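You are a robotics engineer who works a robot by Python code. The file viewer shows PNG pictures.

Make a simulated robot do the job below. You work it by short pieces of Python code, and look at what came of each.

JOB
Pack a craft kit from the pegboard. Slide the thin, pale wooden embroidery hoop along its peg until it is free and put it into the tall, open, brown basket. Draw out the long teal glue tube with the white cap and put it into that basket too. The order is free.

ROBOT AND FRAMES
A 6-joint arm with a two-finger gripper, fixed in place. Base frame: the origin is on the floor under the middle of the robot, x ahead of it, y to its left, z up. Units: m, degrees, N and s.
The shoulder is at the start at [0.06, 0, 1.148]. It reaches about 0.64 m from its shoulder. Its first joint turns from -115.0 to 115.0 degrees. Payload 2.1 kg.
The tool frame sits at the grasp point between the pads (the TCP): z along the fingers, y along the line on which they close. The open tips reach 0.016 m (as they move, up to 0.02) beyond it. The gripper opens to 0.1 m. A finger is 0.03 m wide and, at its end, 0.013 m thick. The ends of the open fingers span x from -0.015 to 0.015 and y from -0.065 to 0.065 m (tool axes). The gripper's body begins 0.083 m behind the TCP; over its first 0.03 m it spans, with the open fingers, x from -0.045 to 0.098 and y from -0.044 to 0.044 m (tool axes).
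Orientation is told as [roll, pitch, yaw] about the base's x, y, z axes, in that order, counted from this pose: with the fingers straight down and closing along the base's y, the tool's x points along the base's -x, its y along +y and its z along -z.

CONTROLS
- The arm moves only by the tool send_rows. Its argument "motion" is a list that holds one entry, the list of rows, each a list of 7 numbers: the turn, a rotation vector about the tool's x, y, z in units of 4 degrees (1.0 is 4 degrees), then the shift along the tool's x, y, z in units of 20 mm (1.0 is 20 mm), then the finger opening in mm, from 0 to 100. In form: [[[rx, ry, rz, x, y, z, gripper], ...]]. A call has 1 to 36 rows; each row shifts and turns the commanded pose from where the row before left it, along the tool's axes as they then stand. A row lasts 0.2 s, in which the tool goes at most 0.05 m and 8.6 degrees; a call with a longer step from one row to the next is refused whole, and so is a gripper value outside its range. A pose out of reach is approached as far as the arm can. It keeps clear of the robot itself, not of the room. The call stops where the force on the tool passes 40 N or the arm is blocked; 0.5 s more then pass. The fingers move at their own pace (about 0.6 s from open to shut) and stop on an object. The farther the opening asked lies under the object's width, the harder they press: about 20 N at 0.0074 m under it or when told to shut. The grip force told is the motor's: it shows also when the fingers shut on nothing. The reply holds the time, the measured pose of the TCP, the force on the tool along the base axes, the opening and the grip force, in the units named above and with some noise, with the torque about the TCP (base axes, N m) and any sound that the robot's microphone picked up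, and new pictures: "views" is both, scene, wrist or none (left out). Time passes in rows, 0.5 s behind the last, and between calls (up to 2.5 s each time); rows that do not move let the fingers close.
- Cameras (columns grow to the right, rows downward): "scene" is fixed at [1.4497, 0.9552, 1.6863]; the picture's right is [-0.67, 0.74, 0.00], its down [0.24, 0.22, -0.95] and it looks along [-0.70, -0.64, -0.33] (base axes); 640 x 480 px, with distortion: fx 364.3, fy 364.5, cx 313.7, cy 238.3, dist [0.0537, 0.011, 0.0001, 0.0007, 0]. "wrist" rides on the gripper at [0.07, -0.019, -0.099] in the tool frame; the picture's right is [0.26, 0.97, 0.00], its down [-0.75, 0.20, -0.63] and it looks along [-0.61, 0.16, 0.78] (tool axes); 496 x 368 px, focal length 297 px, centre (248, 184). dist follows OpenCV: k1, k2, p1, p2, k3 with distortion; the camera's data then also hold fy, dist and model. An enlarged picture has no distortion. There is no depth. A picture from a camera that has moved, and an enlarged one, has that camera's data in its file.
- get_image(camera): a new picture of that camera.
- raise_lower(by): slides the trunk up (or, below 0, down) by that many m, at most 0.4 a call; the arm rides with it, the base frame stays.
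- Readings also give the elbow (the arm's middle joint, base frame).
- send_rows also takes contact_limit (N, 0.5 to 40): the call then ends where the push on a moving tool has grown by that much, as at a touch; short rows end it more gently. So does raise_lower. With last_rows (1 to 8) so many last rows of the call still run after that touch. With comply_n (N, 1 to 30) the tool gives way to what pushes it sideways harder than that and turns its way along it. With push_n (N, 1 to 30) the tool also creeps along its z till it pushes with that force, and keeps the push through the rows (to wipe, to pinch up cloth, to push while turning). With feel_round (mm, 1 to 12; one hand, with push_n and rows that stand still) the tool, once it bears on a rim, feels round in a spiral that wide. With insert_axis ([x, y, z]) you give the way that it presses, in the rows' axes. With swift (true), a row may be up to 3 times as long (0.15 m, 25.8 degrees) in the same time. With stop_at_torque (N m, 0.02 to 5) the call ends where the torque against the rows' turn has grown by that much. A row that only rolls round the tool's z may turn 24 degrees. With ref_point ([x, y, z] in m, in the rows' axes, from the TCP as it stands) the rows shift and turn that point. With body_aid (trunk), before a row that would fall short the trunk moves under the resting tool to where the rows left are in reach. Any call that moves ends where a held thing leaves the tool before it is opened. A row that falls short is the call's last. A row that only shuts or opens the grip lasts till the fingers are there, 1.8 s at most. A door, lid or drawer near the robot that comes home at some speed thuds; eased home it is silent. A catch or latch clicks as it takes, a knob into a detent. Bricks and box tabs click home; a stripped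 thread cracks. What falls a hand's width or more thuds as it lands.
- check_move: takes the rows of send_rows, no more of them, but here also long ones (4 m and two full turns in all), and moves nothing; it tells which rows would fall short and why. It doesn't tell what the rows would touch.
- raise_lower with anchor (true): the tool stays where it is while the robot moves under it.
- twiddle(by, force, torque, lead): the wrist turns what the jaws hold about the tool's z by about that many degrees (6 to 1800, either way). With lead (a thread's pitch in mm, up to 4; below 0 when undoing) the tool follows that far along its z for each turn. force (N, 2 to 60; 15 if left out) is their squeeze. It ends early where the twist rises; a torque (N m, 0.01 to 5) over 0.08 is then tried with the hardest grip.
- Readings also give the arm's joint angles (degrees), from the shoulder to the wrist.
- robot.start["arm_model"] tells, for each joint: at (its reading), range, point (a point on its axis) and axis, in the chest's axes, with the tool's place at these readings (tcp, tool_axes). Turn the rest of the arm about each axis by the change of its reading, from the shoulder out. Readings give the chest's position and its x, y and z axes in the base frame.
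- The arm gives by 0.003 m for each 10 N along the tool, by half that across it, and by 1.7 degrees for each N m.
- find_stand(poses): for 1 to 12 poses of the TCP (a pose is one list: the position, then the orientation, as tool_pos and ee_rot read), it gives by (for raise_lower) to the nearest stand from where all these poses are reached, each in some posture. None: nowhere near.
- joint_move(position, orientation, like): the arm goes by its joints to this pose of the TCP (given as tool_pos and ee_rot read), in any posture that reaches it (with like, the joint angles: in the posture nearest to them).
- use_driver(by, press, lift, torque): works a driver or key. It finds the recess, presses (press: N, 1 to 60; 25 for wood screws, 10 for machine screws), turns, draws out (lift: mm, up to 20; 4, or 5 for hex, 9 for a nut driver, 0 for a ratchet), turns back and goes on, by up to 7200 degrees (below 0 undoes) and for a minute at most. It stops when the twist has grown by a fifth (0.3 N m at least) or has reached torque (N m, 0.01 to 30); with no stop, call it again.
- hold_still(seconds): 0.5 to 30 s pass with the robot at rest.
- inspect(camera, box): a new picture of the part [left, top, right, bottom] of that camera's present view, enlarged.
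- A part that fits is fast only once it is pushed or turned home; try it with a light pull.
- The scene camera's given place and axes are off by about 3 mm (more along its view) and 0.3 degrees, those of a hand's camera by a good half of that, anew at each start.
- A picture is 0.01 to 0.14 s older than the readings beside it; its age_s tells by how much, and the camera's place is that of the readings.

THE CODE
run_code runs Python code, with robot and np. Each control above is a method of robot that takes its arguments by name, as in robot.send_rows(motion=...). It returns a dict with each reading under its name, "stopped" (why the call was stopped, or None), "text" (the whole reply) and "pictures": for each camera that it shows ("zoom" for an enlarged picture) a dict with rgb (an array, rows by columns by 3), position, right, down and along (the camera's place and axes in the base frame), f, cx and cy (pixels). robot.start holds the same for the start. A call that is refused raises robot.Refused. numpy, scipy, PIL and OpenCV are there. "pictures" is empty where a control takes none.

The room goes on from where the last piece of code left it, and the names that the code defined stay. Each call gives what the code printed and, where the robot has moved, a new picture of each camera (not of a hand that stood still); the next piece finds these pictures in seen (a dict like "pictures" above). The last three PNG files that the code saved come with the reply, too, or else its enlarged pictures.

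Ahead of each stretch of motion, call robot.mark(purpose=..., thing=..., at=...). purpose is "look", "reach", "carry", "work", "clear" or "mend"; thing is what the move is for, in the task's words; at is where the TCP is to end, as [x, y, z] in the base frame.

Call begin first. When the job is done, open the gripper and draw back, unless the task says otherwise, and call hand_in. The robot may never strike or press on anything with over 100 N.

Request:
begin()

```text
The code runs in /workdir/runs/start0.
t: 0.0
tool_pos: [0.3244, -0.0437, 1.2385]
ee_rot: [0.0, -0.2, 0.0]
wrist_force: [0.2, -0.2, -0.3]
moment: [-0.01, -0.01, -0.04]
grip_width: 0.0997
grip_force: 0.0
joint angles: [9.5, 18.8, 0.0, 46.0, 0.0, 115.2, -9.5]
elbow: [0.1556, -0.0175, 1.3441]
trunk travel left (down, up): [-0.783, 0.207]
chest position: [0.0004, 0.001, 1.1483]
chest axes: [[1.0, 0.0, 0.0], [0.0, 1.0, -0.0001], [0.0, 0.0001, 1.0]]
at 0 s; pictures: scene, wrist
```

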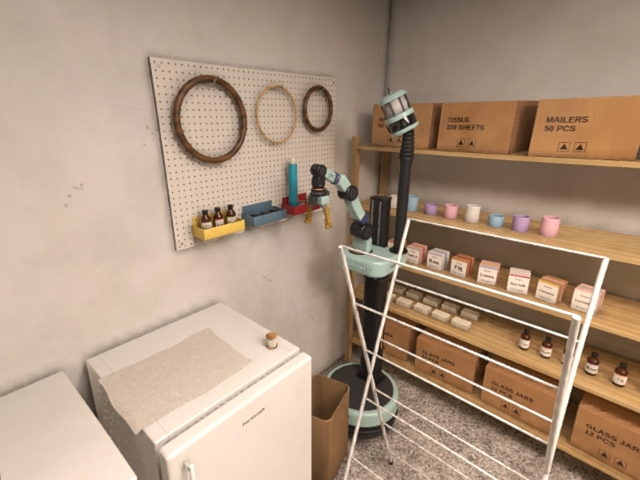

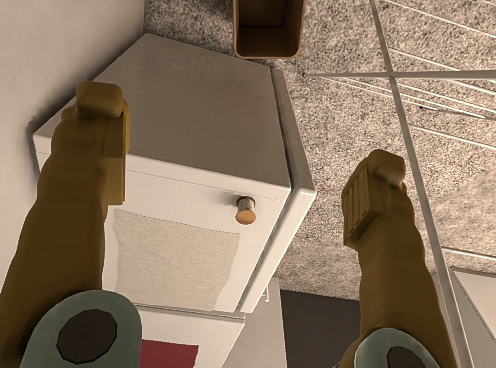

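```python
import numpy as np, json
from PIL import Image
print({k:v for k,v in robot.start.items() if k not in ('pictures',)})
for c,p in robot.start['pictures'].items():
    print(c,{k:v for k,v in p.items() if k!='rgb'})
r=robot.inspect(camera='scene',box=[230,60,370,165])
Image.fromarray(r['pictures']['zoom']['rgb']).save('a.png')
print({k:v for k,v in r['pictures']['zoom'].items() if k!='rgb'}, r['pictures']['zoom']['rgb'].shape)
r2=robot.inspect(camera='scene',box=[230,140,370,245])
Image.fromarray(r2['pictures']['zoom']['rgb']).save('b.png')
r3=robot.inspect(camera='scene',box=[240,330,440,480])
Image.fromarray(r3['pictures']['zoom']['rgb']).save('c.png')
```

```text
{'stopped': None, 'text': 't: 0.0\ntool_pos: [0.3244, -0.0437, 1.2385]\nee_rot: [0.0, -0.2, 0.0]\nwrist_force: [0.2, -0.2, -0.3]\nmoment: [-0.01, -0.01, -0.04]\ngrip_width: 0.0997\ngrip_force: 0.0\njoint angles: [9.5, 18.8, 0.0, 46.0, 0.0, 115.2, -9.5]\nelbow: [0.1556, -0.0175, 1.3441]\ntrunk travel left (down, up): [-0.783, 0.207]\nchest position: [0.0004, 0.001, 1.1483]\nchest axes: [[1.0, 0.0, 0.0], [0.0, 1.0, -0.0001], [0.0, 0.0001, 1.0]]', 't': 0.0, 'tool_pos': [0.3244, -0.0437, 1.2385], 'ee_rot': [0.0, -0.2, 0.0], 'wrist_force': [0.2, -0.2, -0.3], 'moment': [-0.01, -0.01, -0.04], 'grip_width': 0.0997, 'grip_force': 0.0, 'joint angles': [9.5, 18.8, 0.0, 46.0, 0.0, 115.2, -9.5], 'elbow': [0.1556, -0.0175, 1.3441], 'trunk travel left (down, up)': [-0.783, 0.207], 'chest position': [0.0004, 0.001, 1.1483], 'chest axes': [[1.0, 0.0, 0.0], [0.0, 1.0, -0.0001], [0.0, 0.0001, 1.0]], 'arm_model': {'at': [9.48, 18.79, 0.0, 45.96, 0.0, 115.16, -9.5], 'range': [[-112.0, 112.0], [-18.0, 155.0], [0.0, 0.0], [2.0, 147.0], [-164.0, 164.0], [-115.0, 115.0], [-172.0, 172.0]], 'point': [[0.06, -0.0001, -0.1], [0.06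, -0.0001, 0.0], [0.0808, -0.0036, 0.0621], [0.1574, -0.0164, 0.1971], [0.2023, -0.0239, 0.2518], [0.3246, -0.0444, 0.3103], [0.3247, -0.0444, 0.2403]], 'axis': [[0.0, 0.0001, -1.0], [0.1647, 0.9863, 0.0001], [0.0, 0.0, 0.0], [0.1647, 0.9863, 0.0001], [0.892, -0.1491, 0.4267], [0.1648, 0.9863, 0.0001], [0.0016, -0.0002, -1.0]], 'slides': [False, False, False, False, False, False, False], 'tcp': [0.3249, -0.0444, 0.0903], 'tool_axes': [[-1.0, -0.0002, -0.0016], [-0.0002, 1.0, -0.0002], [0.0016, -0.0002, -1.0]]}}
scene {'position': array([1.4497, 0.9552, 1.6863]), 'right': array([-0.6724,  0.7402,  0.    ]), 'down': array([ 0.2418,  0.2197, -0.9451]), 'along': array([-0.6995, -0.6355, -0.3267]), 'f': 364.3, 'cx': 313.7, 'cy': 238.3, 'fy': 364.5, 'dist': array([0.0537, 0.011 , 0.0001, 0.0007, 0.    ]), 'model': 'radial', 'age_s': 0.107}
wrist {'position': array([ 0.2554, -0.0639,  1.337 ]), 'right': array([-2.588e-01,  9.659e-01, -5.000e-04]), 'down': array([0.7483, 0.2009, 0.6322]), 'along': array([ 0.6108,  0.1633, -0.7749]), 'f': 297.1, 'cx': 248.0, 'cy': 184.0, 'age_s': 0.031}
{'position': array([1.4497, 0.9552, 1.6863]), 'right': array([-0.6724,  0.7402,  0.    ]), 'down': array([ 0.2418,  0.2197, -0.9451]), 'along': array([-0.6995, -0.6355, -0.3267]), 'f': 1672.7, 'cx': 382.4, 'cy': 811.0, 'age_s': 0.107} (480, 640, 3)
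at 0 s; pictures: a.png, b.png, c.png
```

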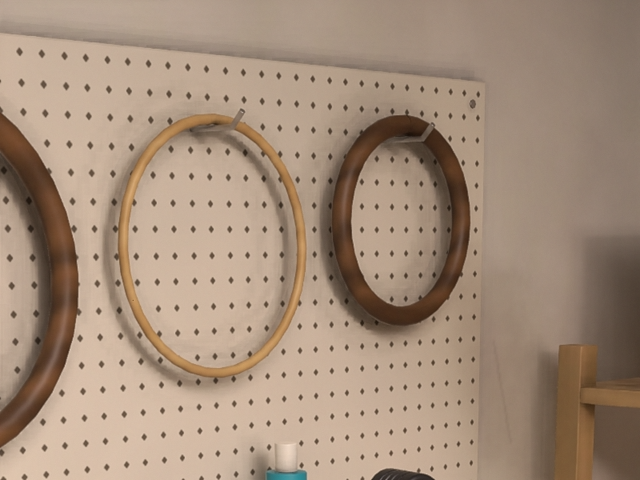

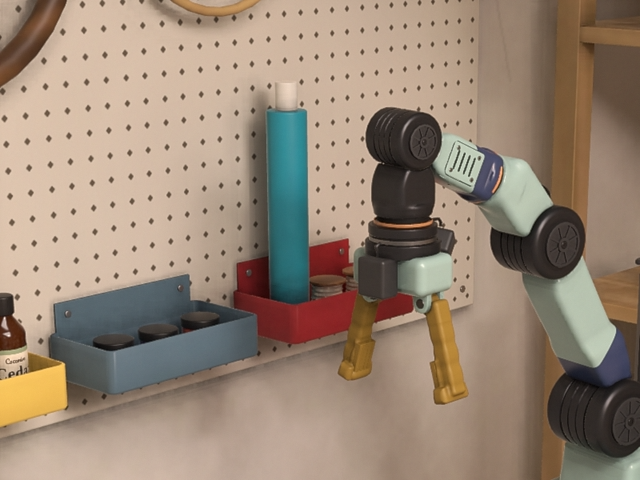

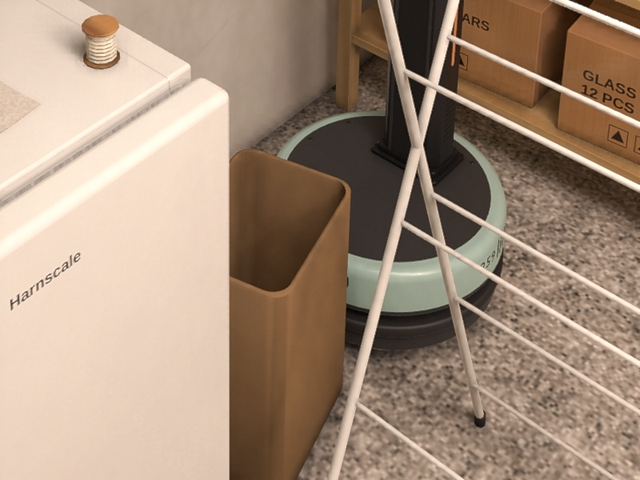

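```python
import cv2
from scipy.spatial.transform import Rotation as Rot
def ray(p,u,v):
    if 'dist' in p and p['dist'] is not None and np.any(p['dist']):
        K=np.array([[p['f'],0,p['cx']],[0,p.get('fy',p['f']),p['cy']],[0,0,1]])
        x,y=cv2.undistortPoints(np.array([[[u,v]]],float),K,np.array(p['dist']))[0,0]
    else:
        x,y=(u-p['cx'])/p['f'],(v-p['cy'])/p['f']
    d=np.array(p['right'])*x+np.array(p['down'])*y+np.array(p['along'])
    return np.array(p['position']),d/np.linalg.norm(d)
def hit(p,u,v,ax,val):
    o,d=ray(p,u,v); return o+d*(val-o[ax])/d[ax]
def proj(p,X):
    X=np.atleast_2d(X)-p['position']
    c=np.stack([X@p['right'],X@p['down'],X@p['along']],1)
    if 'dist' in p and np.any(p['dist']):
        K=np.array([[p['f'],0,p['cx']],[0,p.get('fy',p['f']),p['cy']],[0,0,1]])
        return cv2.projectPoints(c,np.zeros(3),np.zeros(3),K,np.array(p['dist']))[0][:,0]
    return np.stack([p['cx']+p['f']*c[:,0]/c[:,2],p['cy']+p['f']*c[:,1]/c[:,2]],1)
def tri(obs):
    A=np.zeros((3,3));b=np.zeros(3);rs=[]
    for p,u,v in obs:
        o,d=ray(p,u,v);M=np.eye(3)-np.outer(d,d);A+=M;b+=M@o;rs.append((o,M))
    X=np.linalg.solve(A,b)
    return X,[np.linalg.norm(M@(X-o)) for o,M in rs]
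def zoom(cam,box,name=None):
    z=robot.inspect(camera=cam,box=box)['pictures']['zoom']
    if name: Image.fromarray(z['rgb']).save(name)
    return z
S0=robot.start['pictures']['scene'];W0=robot.start['pictures']['wrist']
Za=r['pictures']['zoom'];Zb=r2['pictures']['zoom'];Zc=r3['pictures']['zoom']
Zboard=zoom('scene',[120,35,400,260],'a.png')
Zpeg=zoom('scene',[240,70,320,150],'b.png')
Zw=zoom('wrist',[190,0,350,120],'c.png')
for z in (Zboard,Zpeg,Zw): print(z['rgb'].shape,z['f'],z['cx'],z['cy'])
```

```text
(480, 640, 3) 790.3 433.7 432.9
(480, 640, 3) 2228.7 525.2 1017.2
(368, 496, 3) 911.2 180.5 564.3
at 0 s; pictures: a.png, b.png, c.png
```

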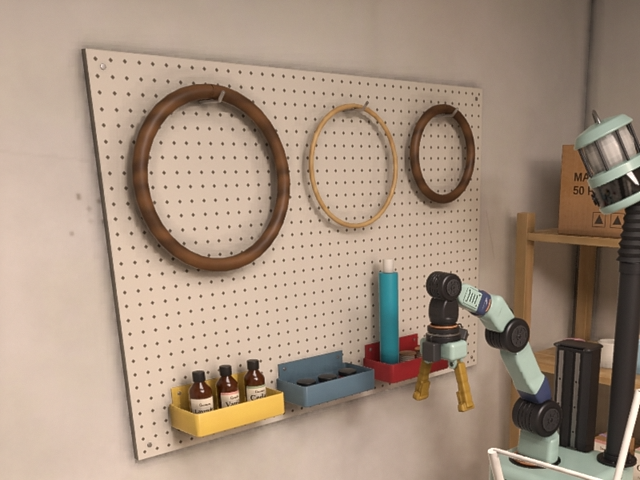

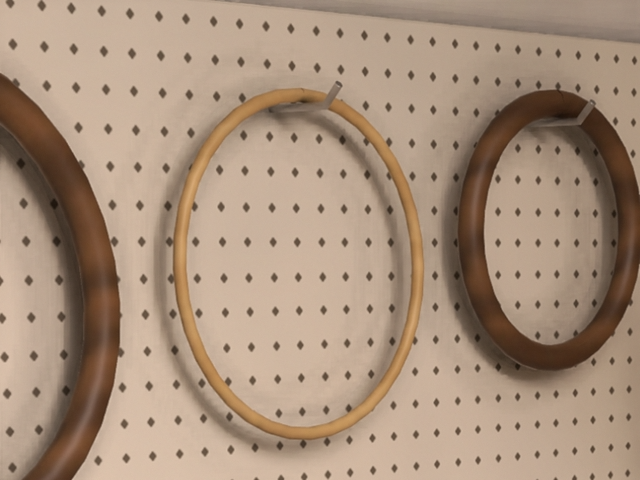

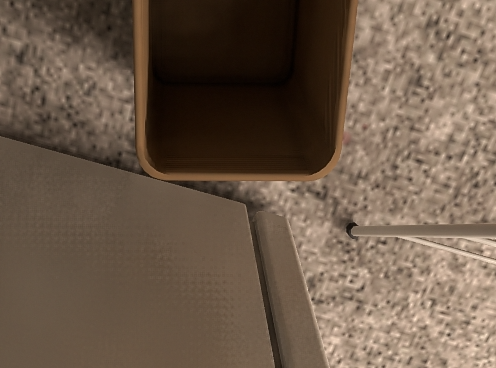

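```python
def hdir(p,a,b):
    n=np.cross(ray(p,*a)[1],ray(p,*b)[1]); d=np.cross(n,[0,0,1]); return d/np.linalg.norm(d)
print(hdir(Zboard,(84,48),(481,88)),hdir(Zboard,(136,461),(476,365)))
# floor/wall edge
print('wall floor (scene)',hit(Zc,262,143,2,0),hit(Zc,325,92,2,0))
print('wall floor (wrist)',hit(W0,145,5,2,0),hit(W0,145,30,2,0))
print('spool top',tri([(Zc,100,25),(W0,245.5,217)]))
print('rack foot',tri([(Zc,480,423),(Zw,351,230)]))
print('basket corner',tri([(Zc,283,294),(Zw,335,172)]))
# basket corners on candidates
for h in (0.35,0.4,0.45,0.5):
    print(h,[hit(Zc,u,v,2,h).round(3) for u,v in [(283,294),(350,187),(245,150),(230,283)]],[hit(Zw,u,v,2,h).round(3) for u,v in [(335,172),(144,172),(357,0),(135,0)]])
for y in (-0.35,-0.4,-0.45,-0.5):
    print(y,[hit(Zboard,u,v,1,y).round(3) for u,v in [(84,48),(481,88),(136,461),(476,365)]])
```

```text
[-9.99999931e-01 -3.72564856e-04  0.00000000e+00] [ 0.99997976 -0.00636241  0.        ]
wall floor (scene) [-0.12002039 -0.39738767  0.        ] [-0.34618588 -0.40473318  0.        ]
wall floor (wrist) [ 0.54426599 -0.40242811  0.        ] [ 6.34570532e-01 -3.98261634e-01 -2.22044605e-16]
spool top (array([0.68846106, 0.0476579 , 0.89746312]), [np.float64(0.0012626157897185524), np.float64(0.0012626157897184795)])
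rack foot (array([0.47783462, 0.3197586 , 0.32881116]), [np.float64(0.13029480399291846), np.float64(0.1302948039929186)])
basket corner (array([0.47199383, 0.15110956, 0.4061445 ]), [np.float64(0.0015064592373902478), np.float64(0.0015064592373903259)])
0.35 [array([0.428, 0.117, 0.35 ]), array([0.19 , 0.057, 0.35 ]), array([ 0.238, -0.126,  0.35 ]), array([0.464, 0.047, 0.35 ])] [array([0.486, 0.163, 0.35 ]), array([ 0.537, -0.028,  0.35 ]), array([0.338, 0.127, 0.35 ]), array([ 0.391, -0.072,  0.35 ])]
0.4 [array([0.466, 0.148, 0.4  ]), array([0.237, 0.091, 0.4  ]), array([ 0.283, -0.086,  0.4  ]), array([0.501, 0.081, 0.4  ])] [array([0.474, 0.151, 0.4  ]), array([ 0.523, -0.03 ,  0.4  ]), array([0.334, 0.118, 0.4  ]), array([ 0.384, -0.071,  0.4  ])]
0.45 [array([0.505, 0.18 , 0.45 ]), array([0.284, 0.124, 0.45 ]), array([ 0.329, -0.045,  0.45 ]), array([0.538, 0.115, 0.45 ])] [array([0.463, 0.14 , 0.45 ]), array([ 0.509, -0.032,  0.45 ]), array([0.329, 0.108, 0.45 ]), array([ 0.377, -0.071,  0.45 ])]
0.5 [array([0.543, 0.211, 0.5  ]), array([0.331, 0.158, 0.5  ]), array([ 0.374, -0.005,  0.5  ]), array([0.575, 0.149, 0.5  ])] [array([0.451, 0.128, 0.5  ]), array([ 0.494, -0.033,  0.5  ]), array([0.325, 0.098, 0.5  ]), array([ 0.37 , -0.071,  0.5  ])]
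-0.35 [array([ 0.816, -0.35 ,  1.849]), array([-0.156, -0.35 ,  1.849]), array([ 0.82 , -0.35 ,  1.168]), array([-0.156, -0.35 ,  1.165])]
-0.4 [array([ 0.791, -0.4  ,  1.855]), array([-0.218, -0.4  ,  1.855]), array([ 0.795, -0.4  ,  1.148]), array([-0.217, -0.4  ,  1.145])]
-0.45 [array([ 0.767, -0.45 ,  1.862]), array([-0.279, -0.45 ,  1.862]), array([ 0.771, -0.45 ,  1.128]), array([-0.279, -0.45 ,  1.125])]
-0.5 [array([ 0.743, -0.5  ,  1.868]), array([-0.341, -0.5  ,  1.868]), array([ 0.747, -0.5  ,  1.108]), array([-0.34 , -0.5  ,  1.105])]
at 0 s; pictures: none, as the robot has not moved
```

```python
from scipy import ndimage as ndi
def holes(z):
    g=z['rgb'].astype(float).mean(2); bg=ndi.median_filter(g,21)
    m=(bg-g>25)&(bg>120)
    l,n=ndi.label(m); out=[]
    for i,s in enumerate(ndi.find_objects(l)):
        mm=l[s]==i+1; a=mm.sum()
        if 8<a<130 and mm.shape[0]<16 and mm.shape[1]<14:
            w=(bg-g)[s]*mm; c=ndi.center_of_mass(w); out.append((c[1]+s[1].start,c[0]+s[0].start))
    return np.array(out)
H=holes(Za);print(len(H))
P=np.array([hit(Za,u,v,1,-0.38) for u,v in H])
for ax in (0,2):
    ps=np.linspace(0.02,0.035,3000); sc=[abs(np.exp(2j*np.pi*P[:,ax]/p).mean()) for p in ps]
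    print(ax,ps[np.argmax(sc)],max(sc))
for y in (-0.38,-0.36,-0.34,-0.32):
    print(y,'hoop L,R,T,B',[hit(Zpeg,u,v,1,y).round(3) for u,v in [(181,260),(416,255),(295,95),(303,432)]])
    print('   peg root, bend, tip',[hit(Zpeg,u,v,1,y).round(3) for u,v in [(272,108),(326,104),(338,84)]])
    print('   tube cap top, shoulder, bottom',[hit(Zb,u,v,1,y).round(3) for u,v in [(286,84),(287,111),(267,115),(307,115),(290,300)]])
z1=zoom('scene',[262,76,294,100],'a.png')
z2=zoom('scene',[272,150,332,225],'b.png')
```

```text
400
0 0.02484161387129043 0.9511771407008162
2 0.024811603867955986 0.9355879077398813
-0.38 hoop L,R,T,B [array([ 0.352, -0.38 ,  1.677]), array([ 0.11, -0.38,  1.68]), array([ 0.236, -0.38 ,  1.793]), array([ 0.238, -0.38 ,  1.55 ])]
   peg root, bend, tip [array([ 0.259, -0.38 ,  1.783]), array([ 0.204, -0.38 ,  1.788]), array([ 0.191, -0.38 ,  1.803])]
   tube cap top, shoulder, bottom [array([ 0.138, -0.38 ,  1.466]), array([ 0.137, -0.38 ,  1.436]), array([ 0.168, -0.38 ,  1.435]), array([ 0.106, -0.38 ,  1.429]), array([ 0.138, -0.38 ,  1.221])]
-0.36 hoop L,R,T,B [array([ 0.368, -0.36 ,  1.677]), array([ 0.13, -0.36,  1.68]), array([ 0.254, -0.36 ,  1.792]), array([ 0.256, -0.36 ,  1.552])]
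   peg root, bend, tip [array([ 0.277, -0.36 ,  1.782]), array([ 0.223, -0.36 ,  1.787]), array([ 0.21 , -0.36 ,  1.801])]
   tube cap top, shoulder, bottom [array([ 0.158, -0.36 ,  1.469]), array([ 0.157, -0.36 ,  1.44 ]), array([ 0.187, -0.36 ,  1.439]), array([ 0.126, -0.36 ,  1.433]), array([ 0.158, -0.36 ,  1.228])]
-0.34 hoop L,R,T,B [array([ 0.385, -0.34 ,  1.677]), array([ 0.15, -0.34,  1.68]), array([ 0.272, -0.34 ,  1.79 ]), array([ 0.274, -0.34 ,  1.554])]
   peg root, bend, tip [array([ 0.294, -0.34 ,  1.78 ]), array([ 0.242, -0.34 ,  1.785]), array([ 0.229, -0.34 ,  1.8  ])]
   tube cap top, shoulder, bottom [array([ 0.177, -0.34 ,  1.472]), array([ 0.177, -0.34 ,  1.444]), array([ 0.206, -0.34 ,  1.442]), array([ 0.146, -0.34 ,  1.436]), array([ 0.177, -0.34 ,  1.235])]
-0.32 hoop L,R,T,B [array([ 0.401, -0.32 ,  1.678]), array([ 0.17, -0.32,  1.68]), array([ 0.29 , -0.32 ,  1.789]), array([ 0.293, -0.32 ,  1.556])]
   peg root, bend, tip [array([ 0.312, -0.32 ,  1.779]), array([ 0.26 , -0.32 ,  1.784]), array([ 0.248, -0.32 ,  1.798])]
   tube cap top, shoulder, bottom [array([ 0.197, -0.32 ,  1.476]), array([ 0.196, -0.32 ,  1.447]), array([ 0.226, -0.32 ,  1.446]), array([ 0.166, -0.32 ,  1.44 ]), array([ 0.197, -0.32 ,  1.242])]
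at 0 s; pictures: a.png, b.png
```

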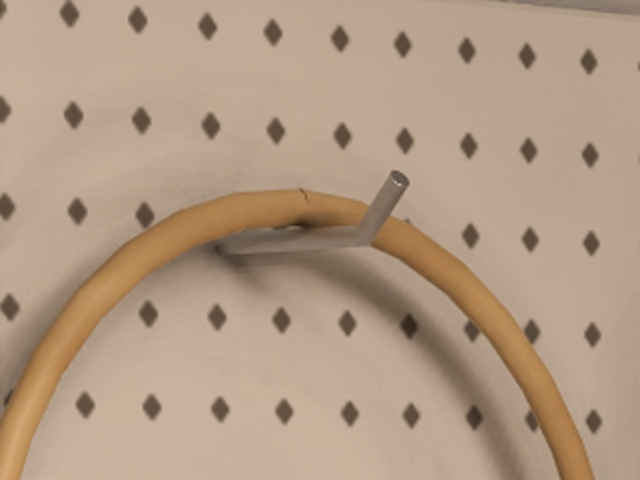

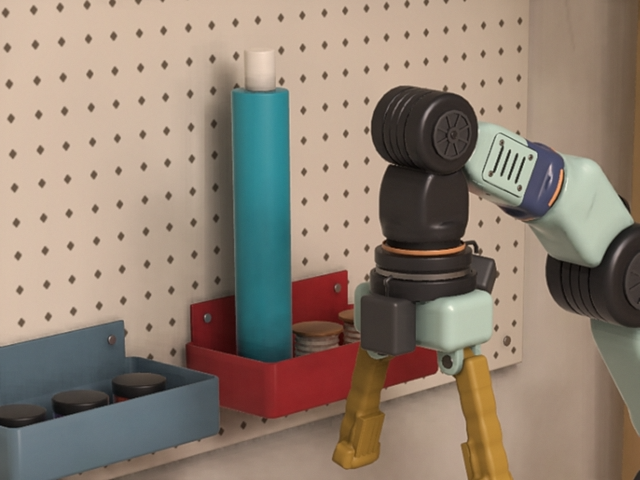

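```python
z3=zoom('scene',[295,362,365,414],'a.png')
z4=zoom('scene',[300,200,460,400],'b.png')
z5=zoom('wrist',[224,0,314,67],'c.png')
for y in (-0.389,):
    print('root',hit(z1,222,246,1,y))
x0=hit(z1,222,246,1,-0.389)[0]
print('bend',hit(z1,366,236,0,x0),'tip',hit(z1,400,179,0,x0),'hoop top',hit(z1,305,207,0,x0))
print('rack feet',hit(Zc,480,423,2,0),hit(Zw,351,230,2,0))
```

```text
root [ 0.25145131 -0.389       1.78297942]
bend [ 0.25145131 -0.32943509  1.78337804] tip [ 0.25145131 -0.31521643  1.79731522] hoop top [ 0.25145131 -0.35391947  1.79177227]
rack feet [1.47596283e-01 2.98028742e-01 2.22044605e-16] [0.63759046 0.29504122 0.        ]
at 0 s; pictures: a.png, b.png, c.png
```

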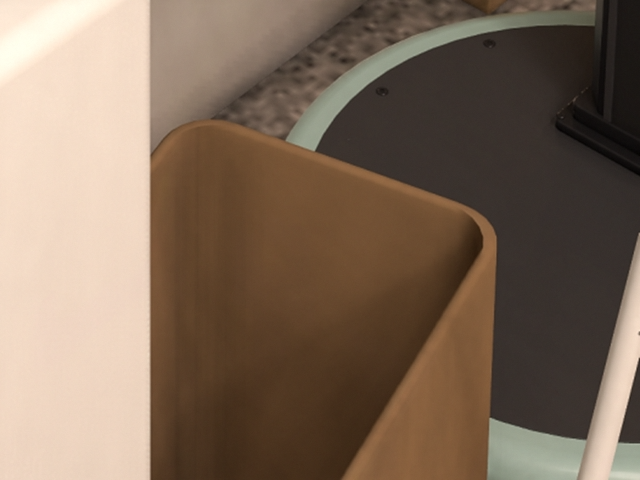

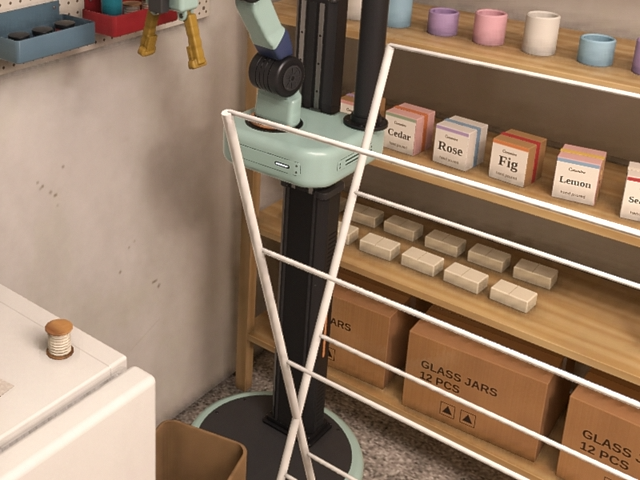

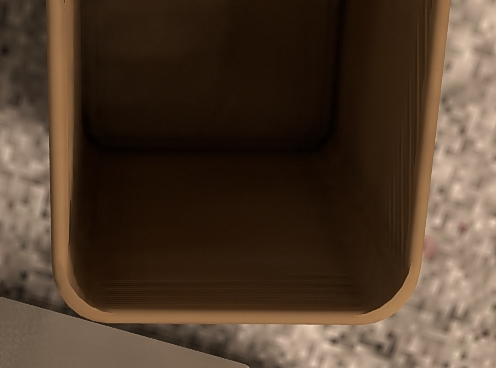

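```python
from scipy.optimize import least_squares
from PIL import ImageDraw
z6=zoom('scene',[295,385,365,437],'a.png')
outer=[(z3,u,v) for u,v in [(152,156),(170,133),(205,120),(240,125),(290,143),(350,165),(410,187),(460,203),(485,216),(496,236)]]+\
      [(z5,u,v) for u,v in [(47,5),(48,100),(50,200),(52,265),(70,305),(110,323),(200,324),(300,324),(360,323),(402,305),(421,265),(432,170),(442,75),(450,5)]]
inner=[(z3,u,v) for u,v in [(481,246),(455,291),(420,350),(385,410),(345,476)]]+[(z5,u,v) for u,v in [(68,240),(75,285),(110,311),(230,312),(350,312),(392,295),(409,262)]]
def sdf(P,c,yaw,a,b,r):
    q=np.abs((P-c)@np.array([[np.cos(yaw),-np.sin(yaw)],[np.sin(yaw),np.cos(yaw)]]))-[a-r,b-r]
    return np.linalg.norm(np.maximum(q,0),axis=1)+np.minimum(q.max(1),0)-r
def res(x):
    cx,cy,yaw,a,b,rr,h,t=x
    Po=np.array([hit(p,u,v,2,h)[:2] for p,u,v in outer]);Pi=np.array([hit(p,u,v,2,h)[:2] for p,u,v in inner])
    return np.r_[sdf(Po,[cx,cy],yaw,a,b,rr),sdf(Pi,[cx,cy],yaw,a,b,rr)+t]
s=least_squares(res,[0.38,0.034,0.25,0.125,0.1,0.025,0.406,0.006]);print(s.x.round(4),np.abs(s.fun).max())
print('bottom',[hit(z5,u,v,2,0.006).round(3) for u,v in [(84,110),(110,148),(300,149),(333,115),(343,10),(78,10)]])
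cx,cy,yaw,a,b,rr,h,t=s.x
def rim(h_,a,b,rr):
    pts=[]
    for k,(sx,sy) in enumerate([(1,1),(-1,1),(-1,-1),(1,-1)]):
        for th in np.linspace(k*np.pi/2,(k+1)*np.pi/2,6):
            pts.append([sx*(a-rr)+rr*np.cos(th),sy*(b-rr)+rr*np.sin(th)])
    pts=np.array(pts+[pts[0]])@np.array([[np.cos(yaw),np.sin(yaw)],[-np.sin(yaw),np.cos(yaw)]])+[cx,cy]
    return np.c_[pts,np.full(len(pts),h_)]
for z,n in ((Zc,'b.png'),(z5,'c.png')):
    im=Image.fromarray(z['rgb']);d=ImageDraw.Draw(im)
    for hh in (h,0.0): d.line([tuple(q) for q in proj(z,rim(hh,a,b,rr))],fill=(0,255,0))
    im.save(n)
```

```text
[0.3766 0.0275 0.2584 0.1375 0.1003 0.0318 0.3917 0.0075] 0.0013784018052389047
bottom [array([ 0.499, -0.036,  0.006]), array([ 0.518, -0.011,  0.006]), array([0.483, 0.124, 0.006]), array([0.455, 0.14 , 0.006]), array([0.391, 0.125, 0.006]), array([ 0.439, -0.055,  0.006])]
at 0 s; pictures: a.png, b.png, c.png
```

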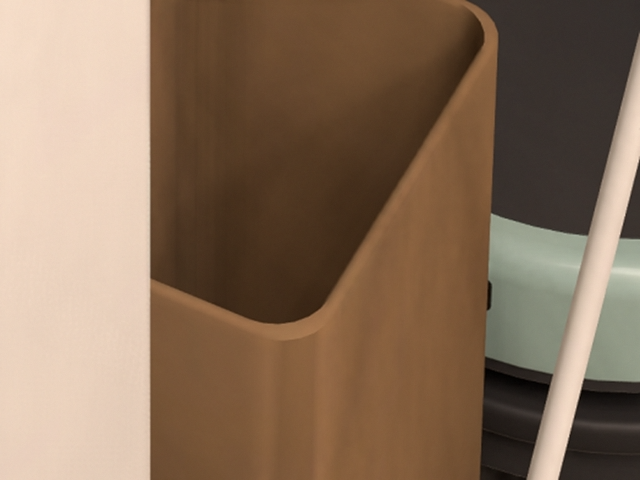

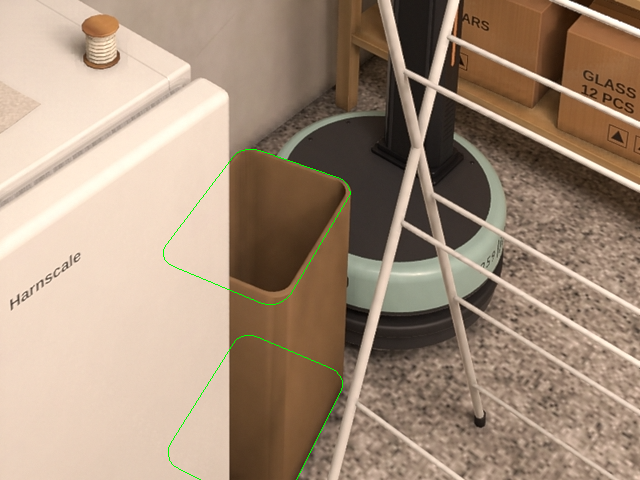

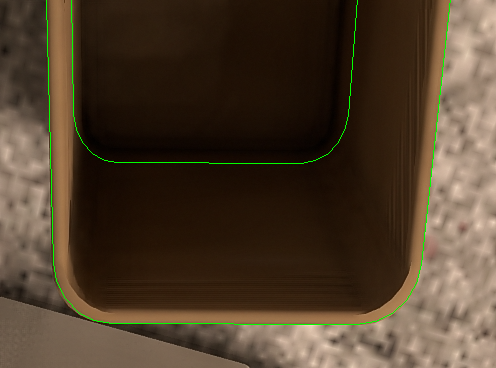

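```python
outer+= [(z6,u,v) for u,v in [(152,292),(200,313),(245,332),(280,339),(310,334)]]
inner+= [(z6,u,v) for u,v in [(153,280),(200,299),(250,319),(285,323),(315,312),(380,210),(440,110)]]
s=least_squares(res,[0.38,0.034,0.25,0.125,0.1,0.025,0.406,0.006]);print(s.x.round(4),np.abs(s.fun).max(),np.std(s.fun))
cx,cy,yaw,a,b,rr,h,t=s.x
for z,n in ((Zc,'b.png'),(z5,'c.png')):
    im=Image.fromarray(z['rgb']);d=ImageDraw.Draw(im)
    for hh in (h,0.0): d.line([tuple(q) for q in proj(z,rim(hh,a,b,rr))],fill=(0,255,0))
    im.save(n)
# hoop fit
def hoop_pts(z):
    im=z['rgb'].astype(float); m=(im[...,0]-im[...,2]>62)&(im[...,1]>85)&(im[...,1]-im[...,2]>35)
    l,n=ndi.label(m); k=np.argmax(np.bincount(l.ravel())[1:])+1
    return l==k
m=hoop_pts(Zpeg); vv,uu=np.nonzero(m)
Image.fromarray((m*255).astype(np.uint8)).save('a.png')
for y in (-0.36,-0.354,-0.35):
    P=np.array([hit(Zpeg,u,v,1,y) for u,v in zip(uu[::3],vv[::3])])
    f=least_squares(lambda x:np.hypot(P[:,0]-x[0],P[:,2]-x[1])-x[2],[0.25,1.67,0.12]);print(y,f.x,np.percentile(f.fun,[2,98]))
print('hoop thickness top',hit(z1,280,191,1,-0.356)[2]-hit(z1,280,227,1,-0.356)[2])
# red bin
for nm,(u,v) in dict(backtopL=(191,304),backtopR=(346,270),rimL=(187,344),botL=(190,395)).items(): print(nm,hit(z2,u,v,1,-0.389).round(3))
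xb=hit(z2,187,344,1,-0.389)[0]
print('front corner',hit(z2,268,366,0,xb),hit(z2,268,418,0,xb))
```

```text
[0.3791 0.0297 0.2465 0.13   0.0997 0.0306 0.4012 0.0064] 0.0030106534020470366 0.0016773994999312119
-0.36 [0.24920581 1.67171516 0.12062905] [-0.0052983   0.00500112]
-0.354 [0.25468251 1.6717817  0.12007874] [-0.00527413  0.00497831]
-0.35 [0.25833365 1.67182606 0.11971186] [-0.00525801  0.0049631 ]
hoop thickness top 0.009272068094454466
backtopL [ 0.21  -0.389  1.276]
backtopR [ 0.032 -0.389  1.275]
rimL [ 0.216 -0.389  1.244]
botL [ 0.214 -0.389  1.202]
front corner [ 0.21602034 -0.29773442  1.24178356] [ 0.21602034 -0.2987803   1.20005907]
at 0 s; pictures: b.png, c.png, a.png
```

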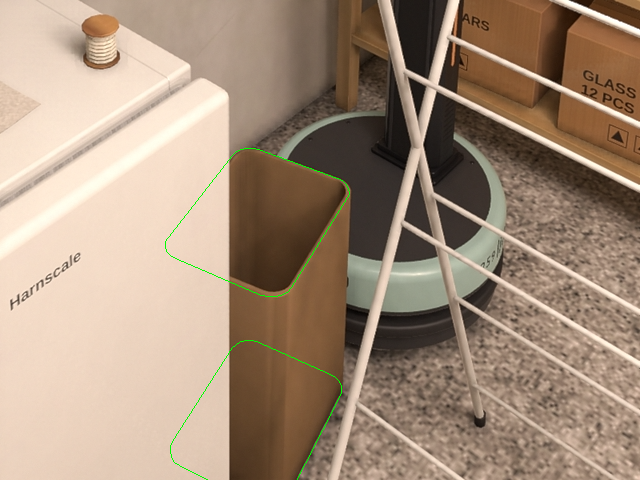

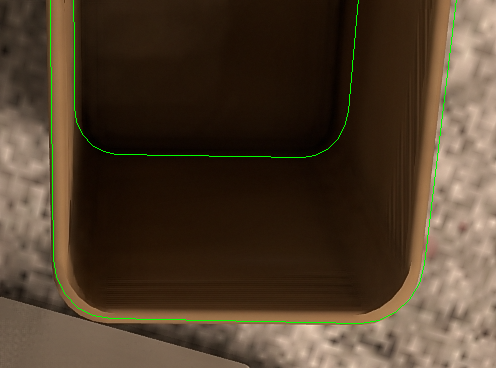

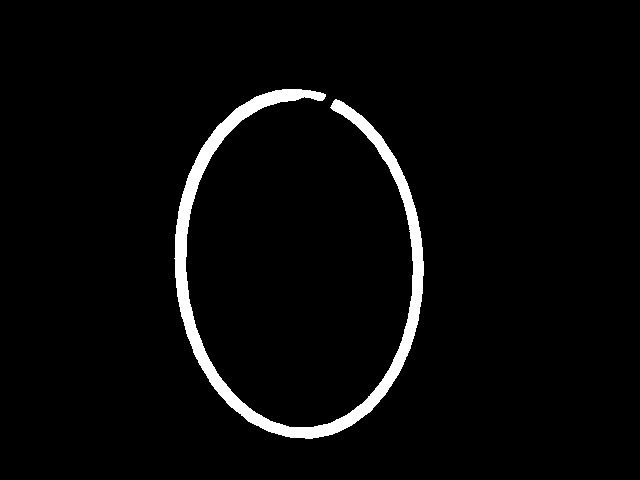

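```python
from scipy.spatial.transform import Slerp
from scipy.interpolate import CubicSpline
R0=np.diag([-1.,1,-1])
def RfromE(e): return Rot.from_euler('xyz',e,degrees=True).as_matrix()@R0
def EfromR(R): return Rot.from_matrix(R@R0).as_euler('xyz',degrees=True)
AM=robot.start['arm_model']; IDX=[0,1,3,4,5,6]
def fk(q,zc,frames=False):
    R=np.eye(3);t=np.zeros(3);pts=[]
    for i in range(7):
        p=np.array(AM['point'][i]);pts.append(R@p+t+[0,0.001,zc])
        if i==2: continue
        ax=np.array(AM['axis'][i]);Ri=Rot.from_rotvec(ax/np.linalg.norm(ax)*np.radians(q[i]-AM['at'][i])).as_matrix()
        t=t+R@(p-Ri@p);R=R@Ri
    P=R@np.array(AM['tcp'])+t+[0,0.001,zc];RR=R@Rot.from_matrix(np.array(AM['tool_axes']).T).as_matrix()
    return (P,RR,np.array(pts)) if frames else (P,RR)
def ik(P,R,zc,q0):
    def f(x):
        q=np.zeros(7);q[IDX]=x;p,r=fk(q,zc)
        return np.r_[(p-P),0.2*Rot.from_matrix(r@R.T).as_rotvec()]
    s=least_squares(f,np.array(q0,float)[IDX],x_scale=50,xtol=1e-9);q=np.zeros(7);q[IDX]=s.x
    return q,np.abs(s.fun).max()
cur=robot.start
def pose(r=None):
    r=r or cur; return np.array(r['tool_pos']),RfromE(r['ee_rot'])
def to_rows(P0,Ra,poses,grips):
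    rows=[];p,R=P0,Ra
    if np.isscalar(grips): grips=[grips]*len(poses)
    for (p1,R1),g in zip(poses,grips):
        rows.append([*(np.degrees(Rot.from_matrix(R.T@R1).as_rotvec())/4),*(R.T@(p1-p)/0.02),float(g)]);p,R=p1,R1
    return [[float(x) for x in r_] for r_ in rows]
def path(keys,vmax=0.035,wmax=6.5,ease=True,nmin=2):
    """smooth path through key poses, resampled to rows"""
    Ps=np.array([k[0] for k in keys]);Rs=Rot.from_matrix([k[1] for k in keys])
    seg=[max(np.linalg.norm(Ps[i+1]-Ps[i])/vmax,np.degrees((Rs[i].inv()*Rs[i+1]).magnitude())/wmax,1e-3) for i in range(len(keys)-1)]
    T=np.r_[0,np.cumsum(seg)]
    from scipy.interpolate import PchipInterpolator
    from scipy.spatial.transform import RotationSpline
    fp=PchipInterpolator(T,Ps) if len(keys)>2 else (lambda t:Ps[0]+np.outer(t/T[-1],Ps[1]-Ps[0]))
    fr=Slerp(T,Rs)
    tt=np.linspace(0,T[-1],600);pp=fp(tt);rr_=fr(tt)
    c=np.maximum(np.linalg.norm(np.diff(pp,axis=0),axis=1)/vmax,np.degrees((rr_[:-1].inv()*rr_[1:]).magnitude())/wmax);C=np.r_[0,np.cumsum(c+1e-9)]
    n=max(nmin,int(np.ceil(C[-1]+(2 if ease else 0))))
    w=np.ones(n)
    if ease and n>=4: w[0]=w[-1]=0.3;w[1]=w[-2]=0.7
    ts=np.clip(np.interp(np.cumsum(w)/w.sum()*C[-1],C,tt),0,T[-1])
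    return [(p,r_.as_matrix()) for p,r_ in zip(fp(ts),fr(ts))]
def trace(poses,zc,q0,every=1):
    q=q0
    for i,(p,R) in enumerate(poses):
        q,e=ik(p,R,zc,q)
        if i%every==0 or i==len(poses)-1: print(i,p.round(3),q[IDX].round(0),'err %.4f'%e if e>5e-4 else '')
    return q
def show(r):
    print({k:r.get(k) for k in ('stopped','t','tool_pos','ee_rot','wrist_force','moment','grip_width','grip_force','joint angles','chest position')})
    for l in r['text'].split('\n'):
        if l.split(':')[0] not in ('t','tool_pos','ee_rot','wrist_force','moment','grip_width','grip_force','joint angles','elbow','trunk travel left (down, up)','chest position','chest axes'): print('  >',l)
Rt=RfromE([0,-30,-90])
P,R=pose();P=P+[0,0,0.2]
ps=path([(P,R),(np.array([0.177,-0.255,1.435]),Rt)])
q=trace(ps,1.348,cur['joint angles'],2)
q=trace([(np.array([0.177,-0.345,1.42]),Rt),(np.array([0.177,-0.345,1.48]),Rt),(np.array([0.177,-0.27,1.485]),Rt)],1.348,q)
BC=np.array([0.379,0.030,0]);BY=np.radians(14.4);U=np.array([np.cos(BY),np.sin(BY),0]);V=np.array([-np.sin(BY),np.cos(BY),0]);Z=np.array([0,0,1.])
for v in (0.035,-0.035):
  for zc in (0.4,0.45,0.55):
    qq,e=ik(BC+0.085*U+v*V+0.222*Z,RfromE([0,-30,14.4]),zc,[0,60,0,80,0,20,0]);print(v,zc,qq[IDX].round(0),round(e,4),fk(qq,zc,True)[2][[3,5]].round(3))
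print('fridge',hit(Zw,245,203,2,0),hit(W0,147,33,2,0))
```

```text
0 [ 0.321 -0.048  1.438] [ 10.  17.  49.  -0. 113.  -9.] 
2 [ 0.305 -0.072  1.438] [ 14.   9.  61.  -3. 106.  -3.] 
4 [ 0.285 -0.1    1.438] [ 19.   1.  71.  -5. 100.   3.] 
6 [ 0.265 -0.128  1.437] [25. -4. 78. -8. 95.  9.] 
8 [ 0.246 -0.156  1.437] [ 31.  -8.  84. -10.  90.  15.] 
10 [ 0.226 -0.185  1.436] [ 37. -10.  88. -13.  85.  21.] 
12 [ 0.206 -0.213  1.436] [ 43. -11.  91. -15.  81.  28.] 
14 [ 0.187 -0.241  1.435] [ 49. -11.  92. -18.  76.  36.] 
16 [ 0.177 -0.255  1.435] [ 51. -10.  92. -19.  74.  40.] 
0 [ 0.177 -0.345  1.42 ] [ 64.  10.  74. -14.  70.  28.] 
1 [ 0.177 -0.345  1.48 ] [ 64.  21.  38. -13.  93.  22.] 
2 [ 0.177 -0.27   1.485] [ 54.  -1.  67. -17.  89.  33.] 
0.035 0.4 [-11.  36. 109.  17.   5. -20.] 0.0 [[0.208 0.03  0.56 ]
 [0.346 0.058 0.413]]
0.035 0.45 [-11.  46. 109. -20.  -5.  18.] 0.0 [[0.234 0.035 0.581]
 [0.346 0.058 0.413]]
0.035 0.55 [-11.  69.  97.  -6. -16.   3.] 0.0 [[0.27  0.043 0.601]
 [0.346 0.058 0.413]]
-0.035 0.4 [  2.  38. 105.  44.  12. -58.] 0.0 [[ 0.217 -0.005  0.554]
 [ 0.364 -0.01   0.413]]
-0.035 0.45 [   2.   47.  104.   94.    8. -108.] 0.0 [[ 0.241 -0.006  0.575]
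 [ 0.364 -0.01   0.413]]
-0.035 0.55 [  2.  70.  93. -35. -14.  20.] 0.0 [[ 0.275 -0.007  0.596]
 [ 0.364 -0.01   0.413]]
fridge [0.64097317 0.13426665 0.        ] [ 6.43869780e-01 -3.89801810e-01 -2.22044605e-16]
at 0 s; pictures: none, as the robot has not moved
```

```python
def go(poses,grips,**kw):
    global cur
    P,R=pose(); rows=to_rows(P,R,poses,grips)
    cur=robot.send_rows(motion=[rows],**kw); show(cur); return cur
robot.mark(purpose='reach',thing='teal glue tube',at=[0.177,-0.34,1.42])
cur=robot.raise_lower(by=0.2);show(cur)
P,R=pose()
ps=path([(P,R),(np.array([0.177,-0.255,1.43]),Rt)])
ck=robot.check_move(motion=[to_rows(P,R,ps,80)]);print(ck['text'])
```

```text
{'stopped': None, 't': 2.8, 'tool_pos': [0.3251, -0.044, 1.4379], 'ee_rot': [0.0, -0.2, 0.0], 'wrist_force': [-0.8, -0.1, -0.4], 'moment': [-0.04, -0.02, -0.01], 'grip_width': 0.0997, 'grip_force': 0.1, 'joint angles': [9.4, 18.8, 0.0, 45.9, 0.0, 115.2, -9.4], 'chest position': [0.0, -0.0003, 1.3462]}
every row is in reach
at 3 s; pictures: scene, wrist
```

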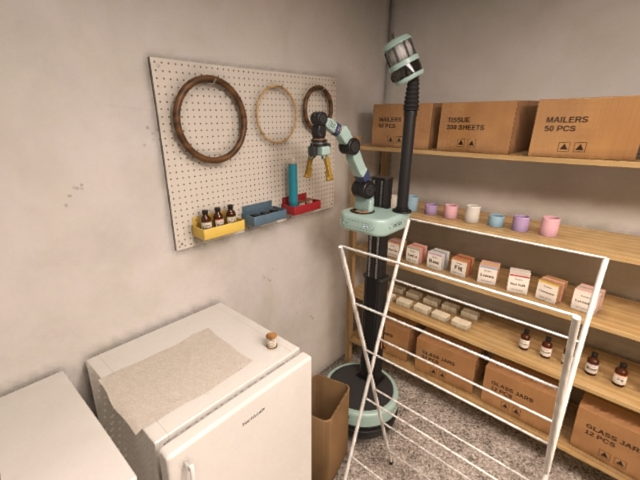

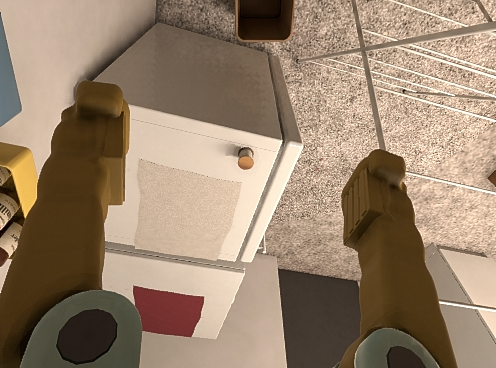

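```python
zbin=zoom('scene',[272,150,332,225],'a.png')
go(ps,np.linspace(98,76,len(ps)))
zh=zoom('scene',[270,110,380,215],'b.png')
```

```text
{'stopped': None, 't': 7.1, 'tool_pos': [0.1773, -0.2532, 1.4306], 'ee_rot': [-0.2, -29.9, -89.9], 'wrist_force': [0.7, 0.5, -0.3], 'moment': [-0.02, -0.02, 0.0], 'grip_width': 0.0757, 'grip_force': 0.0, 'joint angles': [51.0, -10.5, 0.0, 93.9, -19.2, 73.5, 40.7], 'chest position': [0.0, -0.0003, 1.3461]}
  > joints allow a turn about the tool's z of: [130.0, -210.0]
at 7 s; pictures: scene, wrist, a.png, b.png
```

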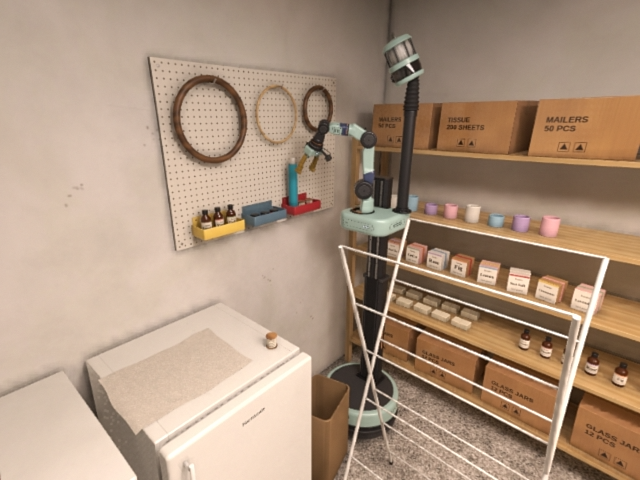

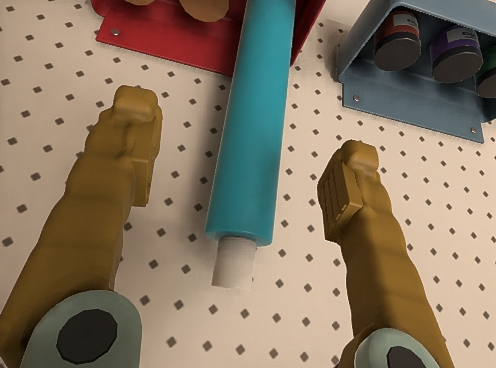

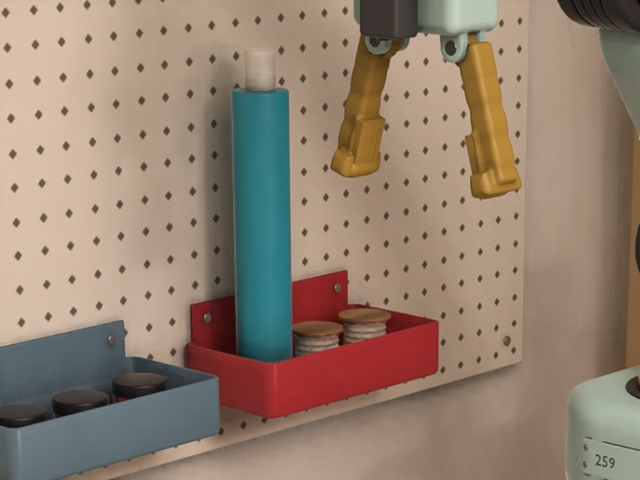

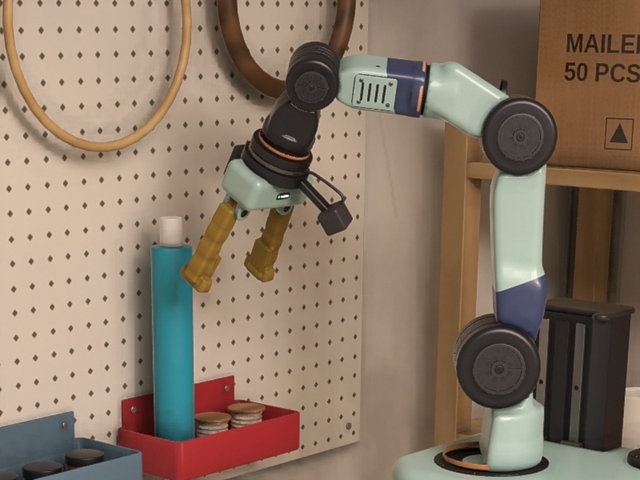

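```python
W1=seen['wrist']
def teal_edges(p,rows):
    im=p['rgb'].astype(float);m=(im[...,2]-im[...,0]>25)&(im[...,1]-im[...,0]>25)
    l,n=ndi.label(m);m=l==np.argmax(np.bincount(l.ravel())[1:])+1
    out=[]
    for v in rows:
        u=np.nonzero(m[v])[0]
        if len(u): out+=[(p,u[0]-0.5,v),(p,u[-1]+0.5,v)]
    return out
ew=teal_edges(W1,range(20,225,20));es=teal_edges(zbin,range(110,340,25))
def dist2d(p,u,v,c):
    o,d=ray(p,u,v);n=np.array([-d[1],d[0]]);n/=np.linalg.norm(n);return abs(n@(c-o[:2]))
f=least_squares(lambda x:[dist2d(p,u,v,x[:2])-x[2] for p,u,v in ew+es],[0.177,-0.34,0.022]);print(f.x,np.abs(f.fun).max())
f2=least_squares(lambda x:[dist2d(p,u,v,x[:2])-x[2] for p,u,v in ew],[0.177,-0.34,0.022]);print('wrist only',f2.x)
print('cap top',tri([(W1,231.5,287),(zbin,260,50)]))
print('shoulder',tri([(W1,238,239),(zbin,260,91)]))
print('bin screw R',tri([(W1,115,33),(zbin,338,288)]),'blue screw',tri([(W1,356,98),(zbin,112,340)]))
Hh=holes(W1);print(len(Hh))
for y in (-0.386,-0.389,-0.392):
    Pp=np.array([hit(W1,u,v,1,y) for u,v in Hh]);o=[]
    for ax in (0,2):
        pp=np.linspace(0.02,0.03,2000); sc=[abs(np.exp(2j*np.pi*Pp[:,ax]/p).mean()) for p in pp];o+=[pp[np.argmax(sc)],max(sc)]
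    print(y,np.round(o,4))
```

```text
[ 0.18979037 -0.32765803  0.02022086] 0.001960959438684927
wrist only [ 1.58100009e-01 -1.45099998e-01  8.95192913e-09]
cap top (array([ 0.18918642, -0.32750171,  1.47470317]), [np.float64(0.0020358218242262434), np.float64(0.0020358218242261064)])
shoulder (array([ 0.18924338, -0.32796119,  1.44510434]), [np.float64(0.0010254954605686405), np.float64(0.0010254954605684748)])
bin screw R (array([ 0.05560702, -0.37644203,  1.26582939]), [np.float64(0.0007293061747597767), np.float64(0.0007293061747596386)]) blue screw (array([ 0.3026581 , -0.37838756,  1.26426544]), [np.float64(0.0005439391366593655), np.float64(0.0005439391366599539)])
136
-0.386 [0.025  0.8745 0.0249 0.9346]
-0.389 [0.0253 0.8745 0.0252 0.9346]
-0.392 [0.0256 0.8745 0.0255 0.9346]
at 7 s; pictures: none, as the robot has not moved
```

```python
robot.mark(purpose='reach',thing='teal glue tube',at=[0.1903,-0.332,1.418])
P,R=pose()
ps=path([(P,R),(np.array([0.189,-0.288,1.425]),Rt),(np.array([0.1903,-0.332,1.418]),Rt)],vmax=0.018)
go(ps,np.linspace(76,66,len(ps)),views='both')
W2=cur['pictures']['wrist'];Image.fromarray(W2['rgb']).save('a.png')
ew2=teal_edges(W2,range(20,240,20))
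f=least_squares(lambda x:[dist2d(p,u,v,x[:2])-x[2] for p,u,v in ew+ew2],[0.19,-0.33,0.021],loss='soft_l1',f_scale=0.001);print(f.x,np.round(f.fun*1000,1))
zh=zoom('scene',[270,130,340,200],'b.png')
```

```text
{'stopped': None, 't': 9.2, 'tool_pos': [0.1897, -0.3344, 1.4179], 'ee_rot': [0.1, -30.0, -90.2], 'wrist_force': [0.3, 0.1, -1.0], 'moment': [0.0, -0.05, -0.02], 'grip_width': 0.0666, 'grip_force': 0.1, 'joint angles': [59.9, 8.3, 0.0, 76.3, -15.5, 69.6, 32.4], 'chest position': [0.0001, -0.0004, 1.3461]}
  > joints allow a turn about the tool's z of: [140.0, -200.0]
[ 0.19030971 -0.33009559  0.02010166] [-1.5  0.1 -0.4  0.1 -0.1  0.1  0.2  0.1  0.4  0.2 -0.1  0.2  0.2  0.2
  0.4 -0.5  0.6 -0.4  0.8 -0.4  0.4 -0.4  0.2 -0.3  0.1 -0.2 -0.  -0.
 -0.1  0.1 -0.6 -0.1 -0.2 -0.   0.1  0.1  0.   0.2  0.3  0.4 -0.1  0.1
 -2.3  0.2]
at 9 s; pictures: scene, wrist, a.png, b.png
```

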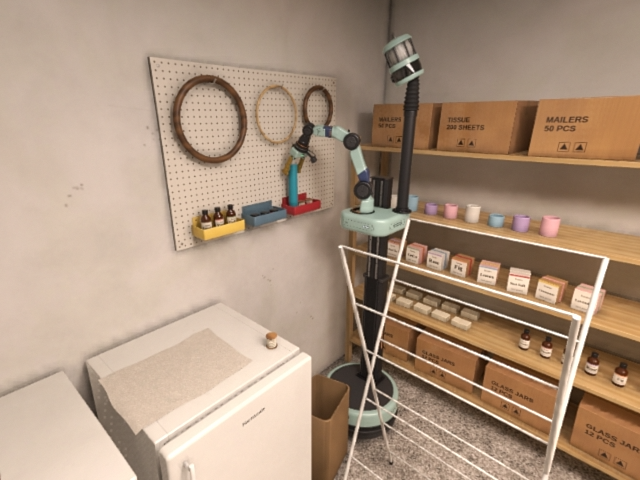

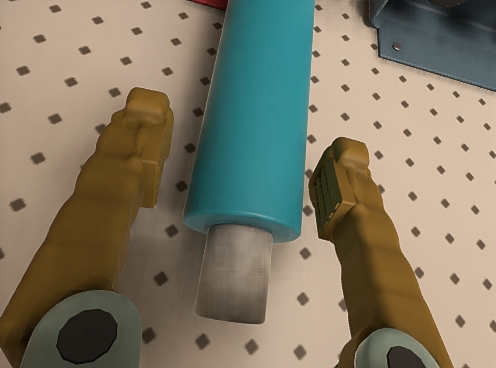

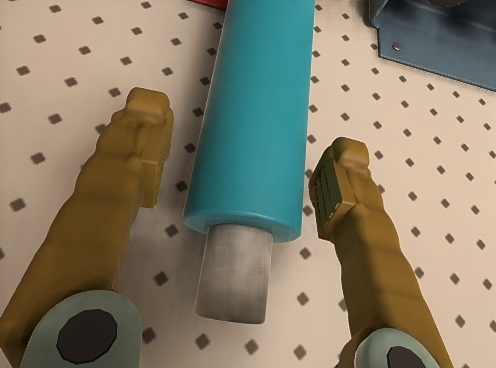

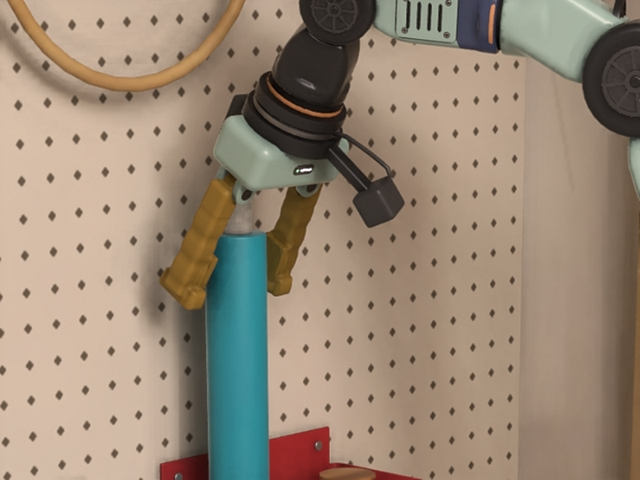

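```python
cur=robot.send_rows(motion=[[[0,0,0,0,0,0,31]]]);show(cur)
assert 0.034<cur['grip_width']<0.043
robot.mark(purpose='carry',thing='teal glue tube',at=[0.19,-0.334,1.48])
P,R=pose();Pg,Rg=P.copy(),R.copy()
ps=path([(P,R),(P+[-0.001,0,0.062],R)],vmax=0.014)
go(ps,31,contact_limit=12)
zh=zoom('scene',[265,130,345,225],'b.png')
```

```text
{'stopped': None, 't': 10.2, 'tool_pos': [0.1896, -0.3341, 1.4178], 'ee_rot': [-0.1, -30.1, -90.1], 'wrist_force': [0.2, 0.4, -0.4], 'moment': [-0.01, 0.1, 0.0], 'grip_width': 0.0433, 'grip_force': 19.8, 'joint angles': [59.8, 8.3, 0.0, 76.3, -15.6, 69.7, 32.4], 'chest position': [0.0, -0.0002, 1.3461]}
  > mean force: [-0.01, 0.19, 0.16]
  > joints allow a turn about the tool's z of: [140.0, -200.0]
Traceback (most recent call last):
  File "code13", line 2, in <module>
    assert 0.034<cur['grip_width']<0.043
           ^^^^^^^^^^^^^^^^^^^^^^^^^^^^^
AssertionError
at 10 s; pictures: scene, wrist
```

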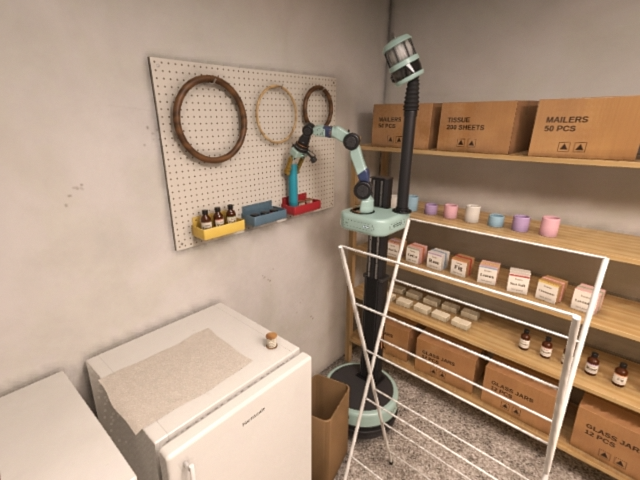

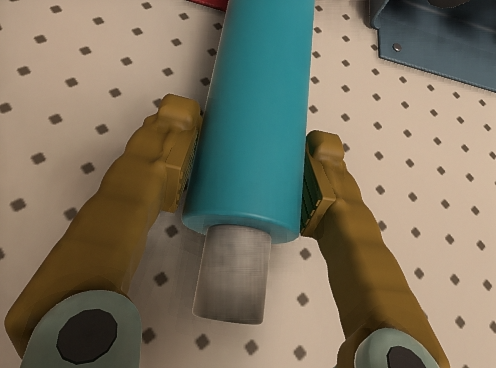

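```python
Wg=seen['wrist']
robot.mark(purpose='carry',thing='teal glue tube',at=[0.19,-0.334,1.48])
P,R=pose();Pg,Rg=P.copy(),R.copy()
ps=path([(P,R),(P+[-0.001,0,0.062],R)],vmax=0.014)
go(ps,31)
zh=zoom('scene',[265,130,345,225],'b.png')
```

```text
{'stopped': None, 't': 12.0, 'tool_pos': [0.1888, -0.3335, 1.4818], 'ee_rot': [0.1, -30.0, -90.2], 'wrist_force': [-0.5, 1.2, -1.5], 'moment': [-0.01, 0.02, -0.03], 'grip_width': 0.0433, 'grip_force': 20.0, 'joint angles': [60.1, 18.7, 0.0, 41.5, -14.5, 93.1, 25.8], 'chest position': [0.0002, -0.0006, 1.3461]}
  > joints allow a turn about the tool's z of: [140.0, -190.0]
at 12 s; pictures: scene, wrist, b.png
```

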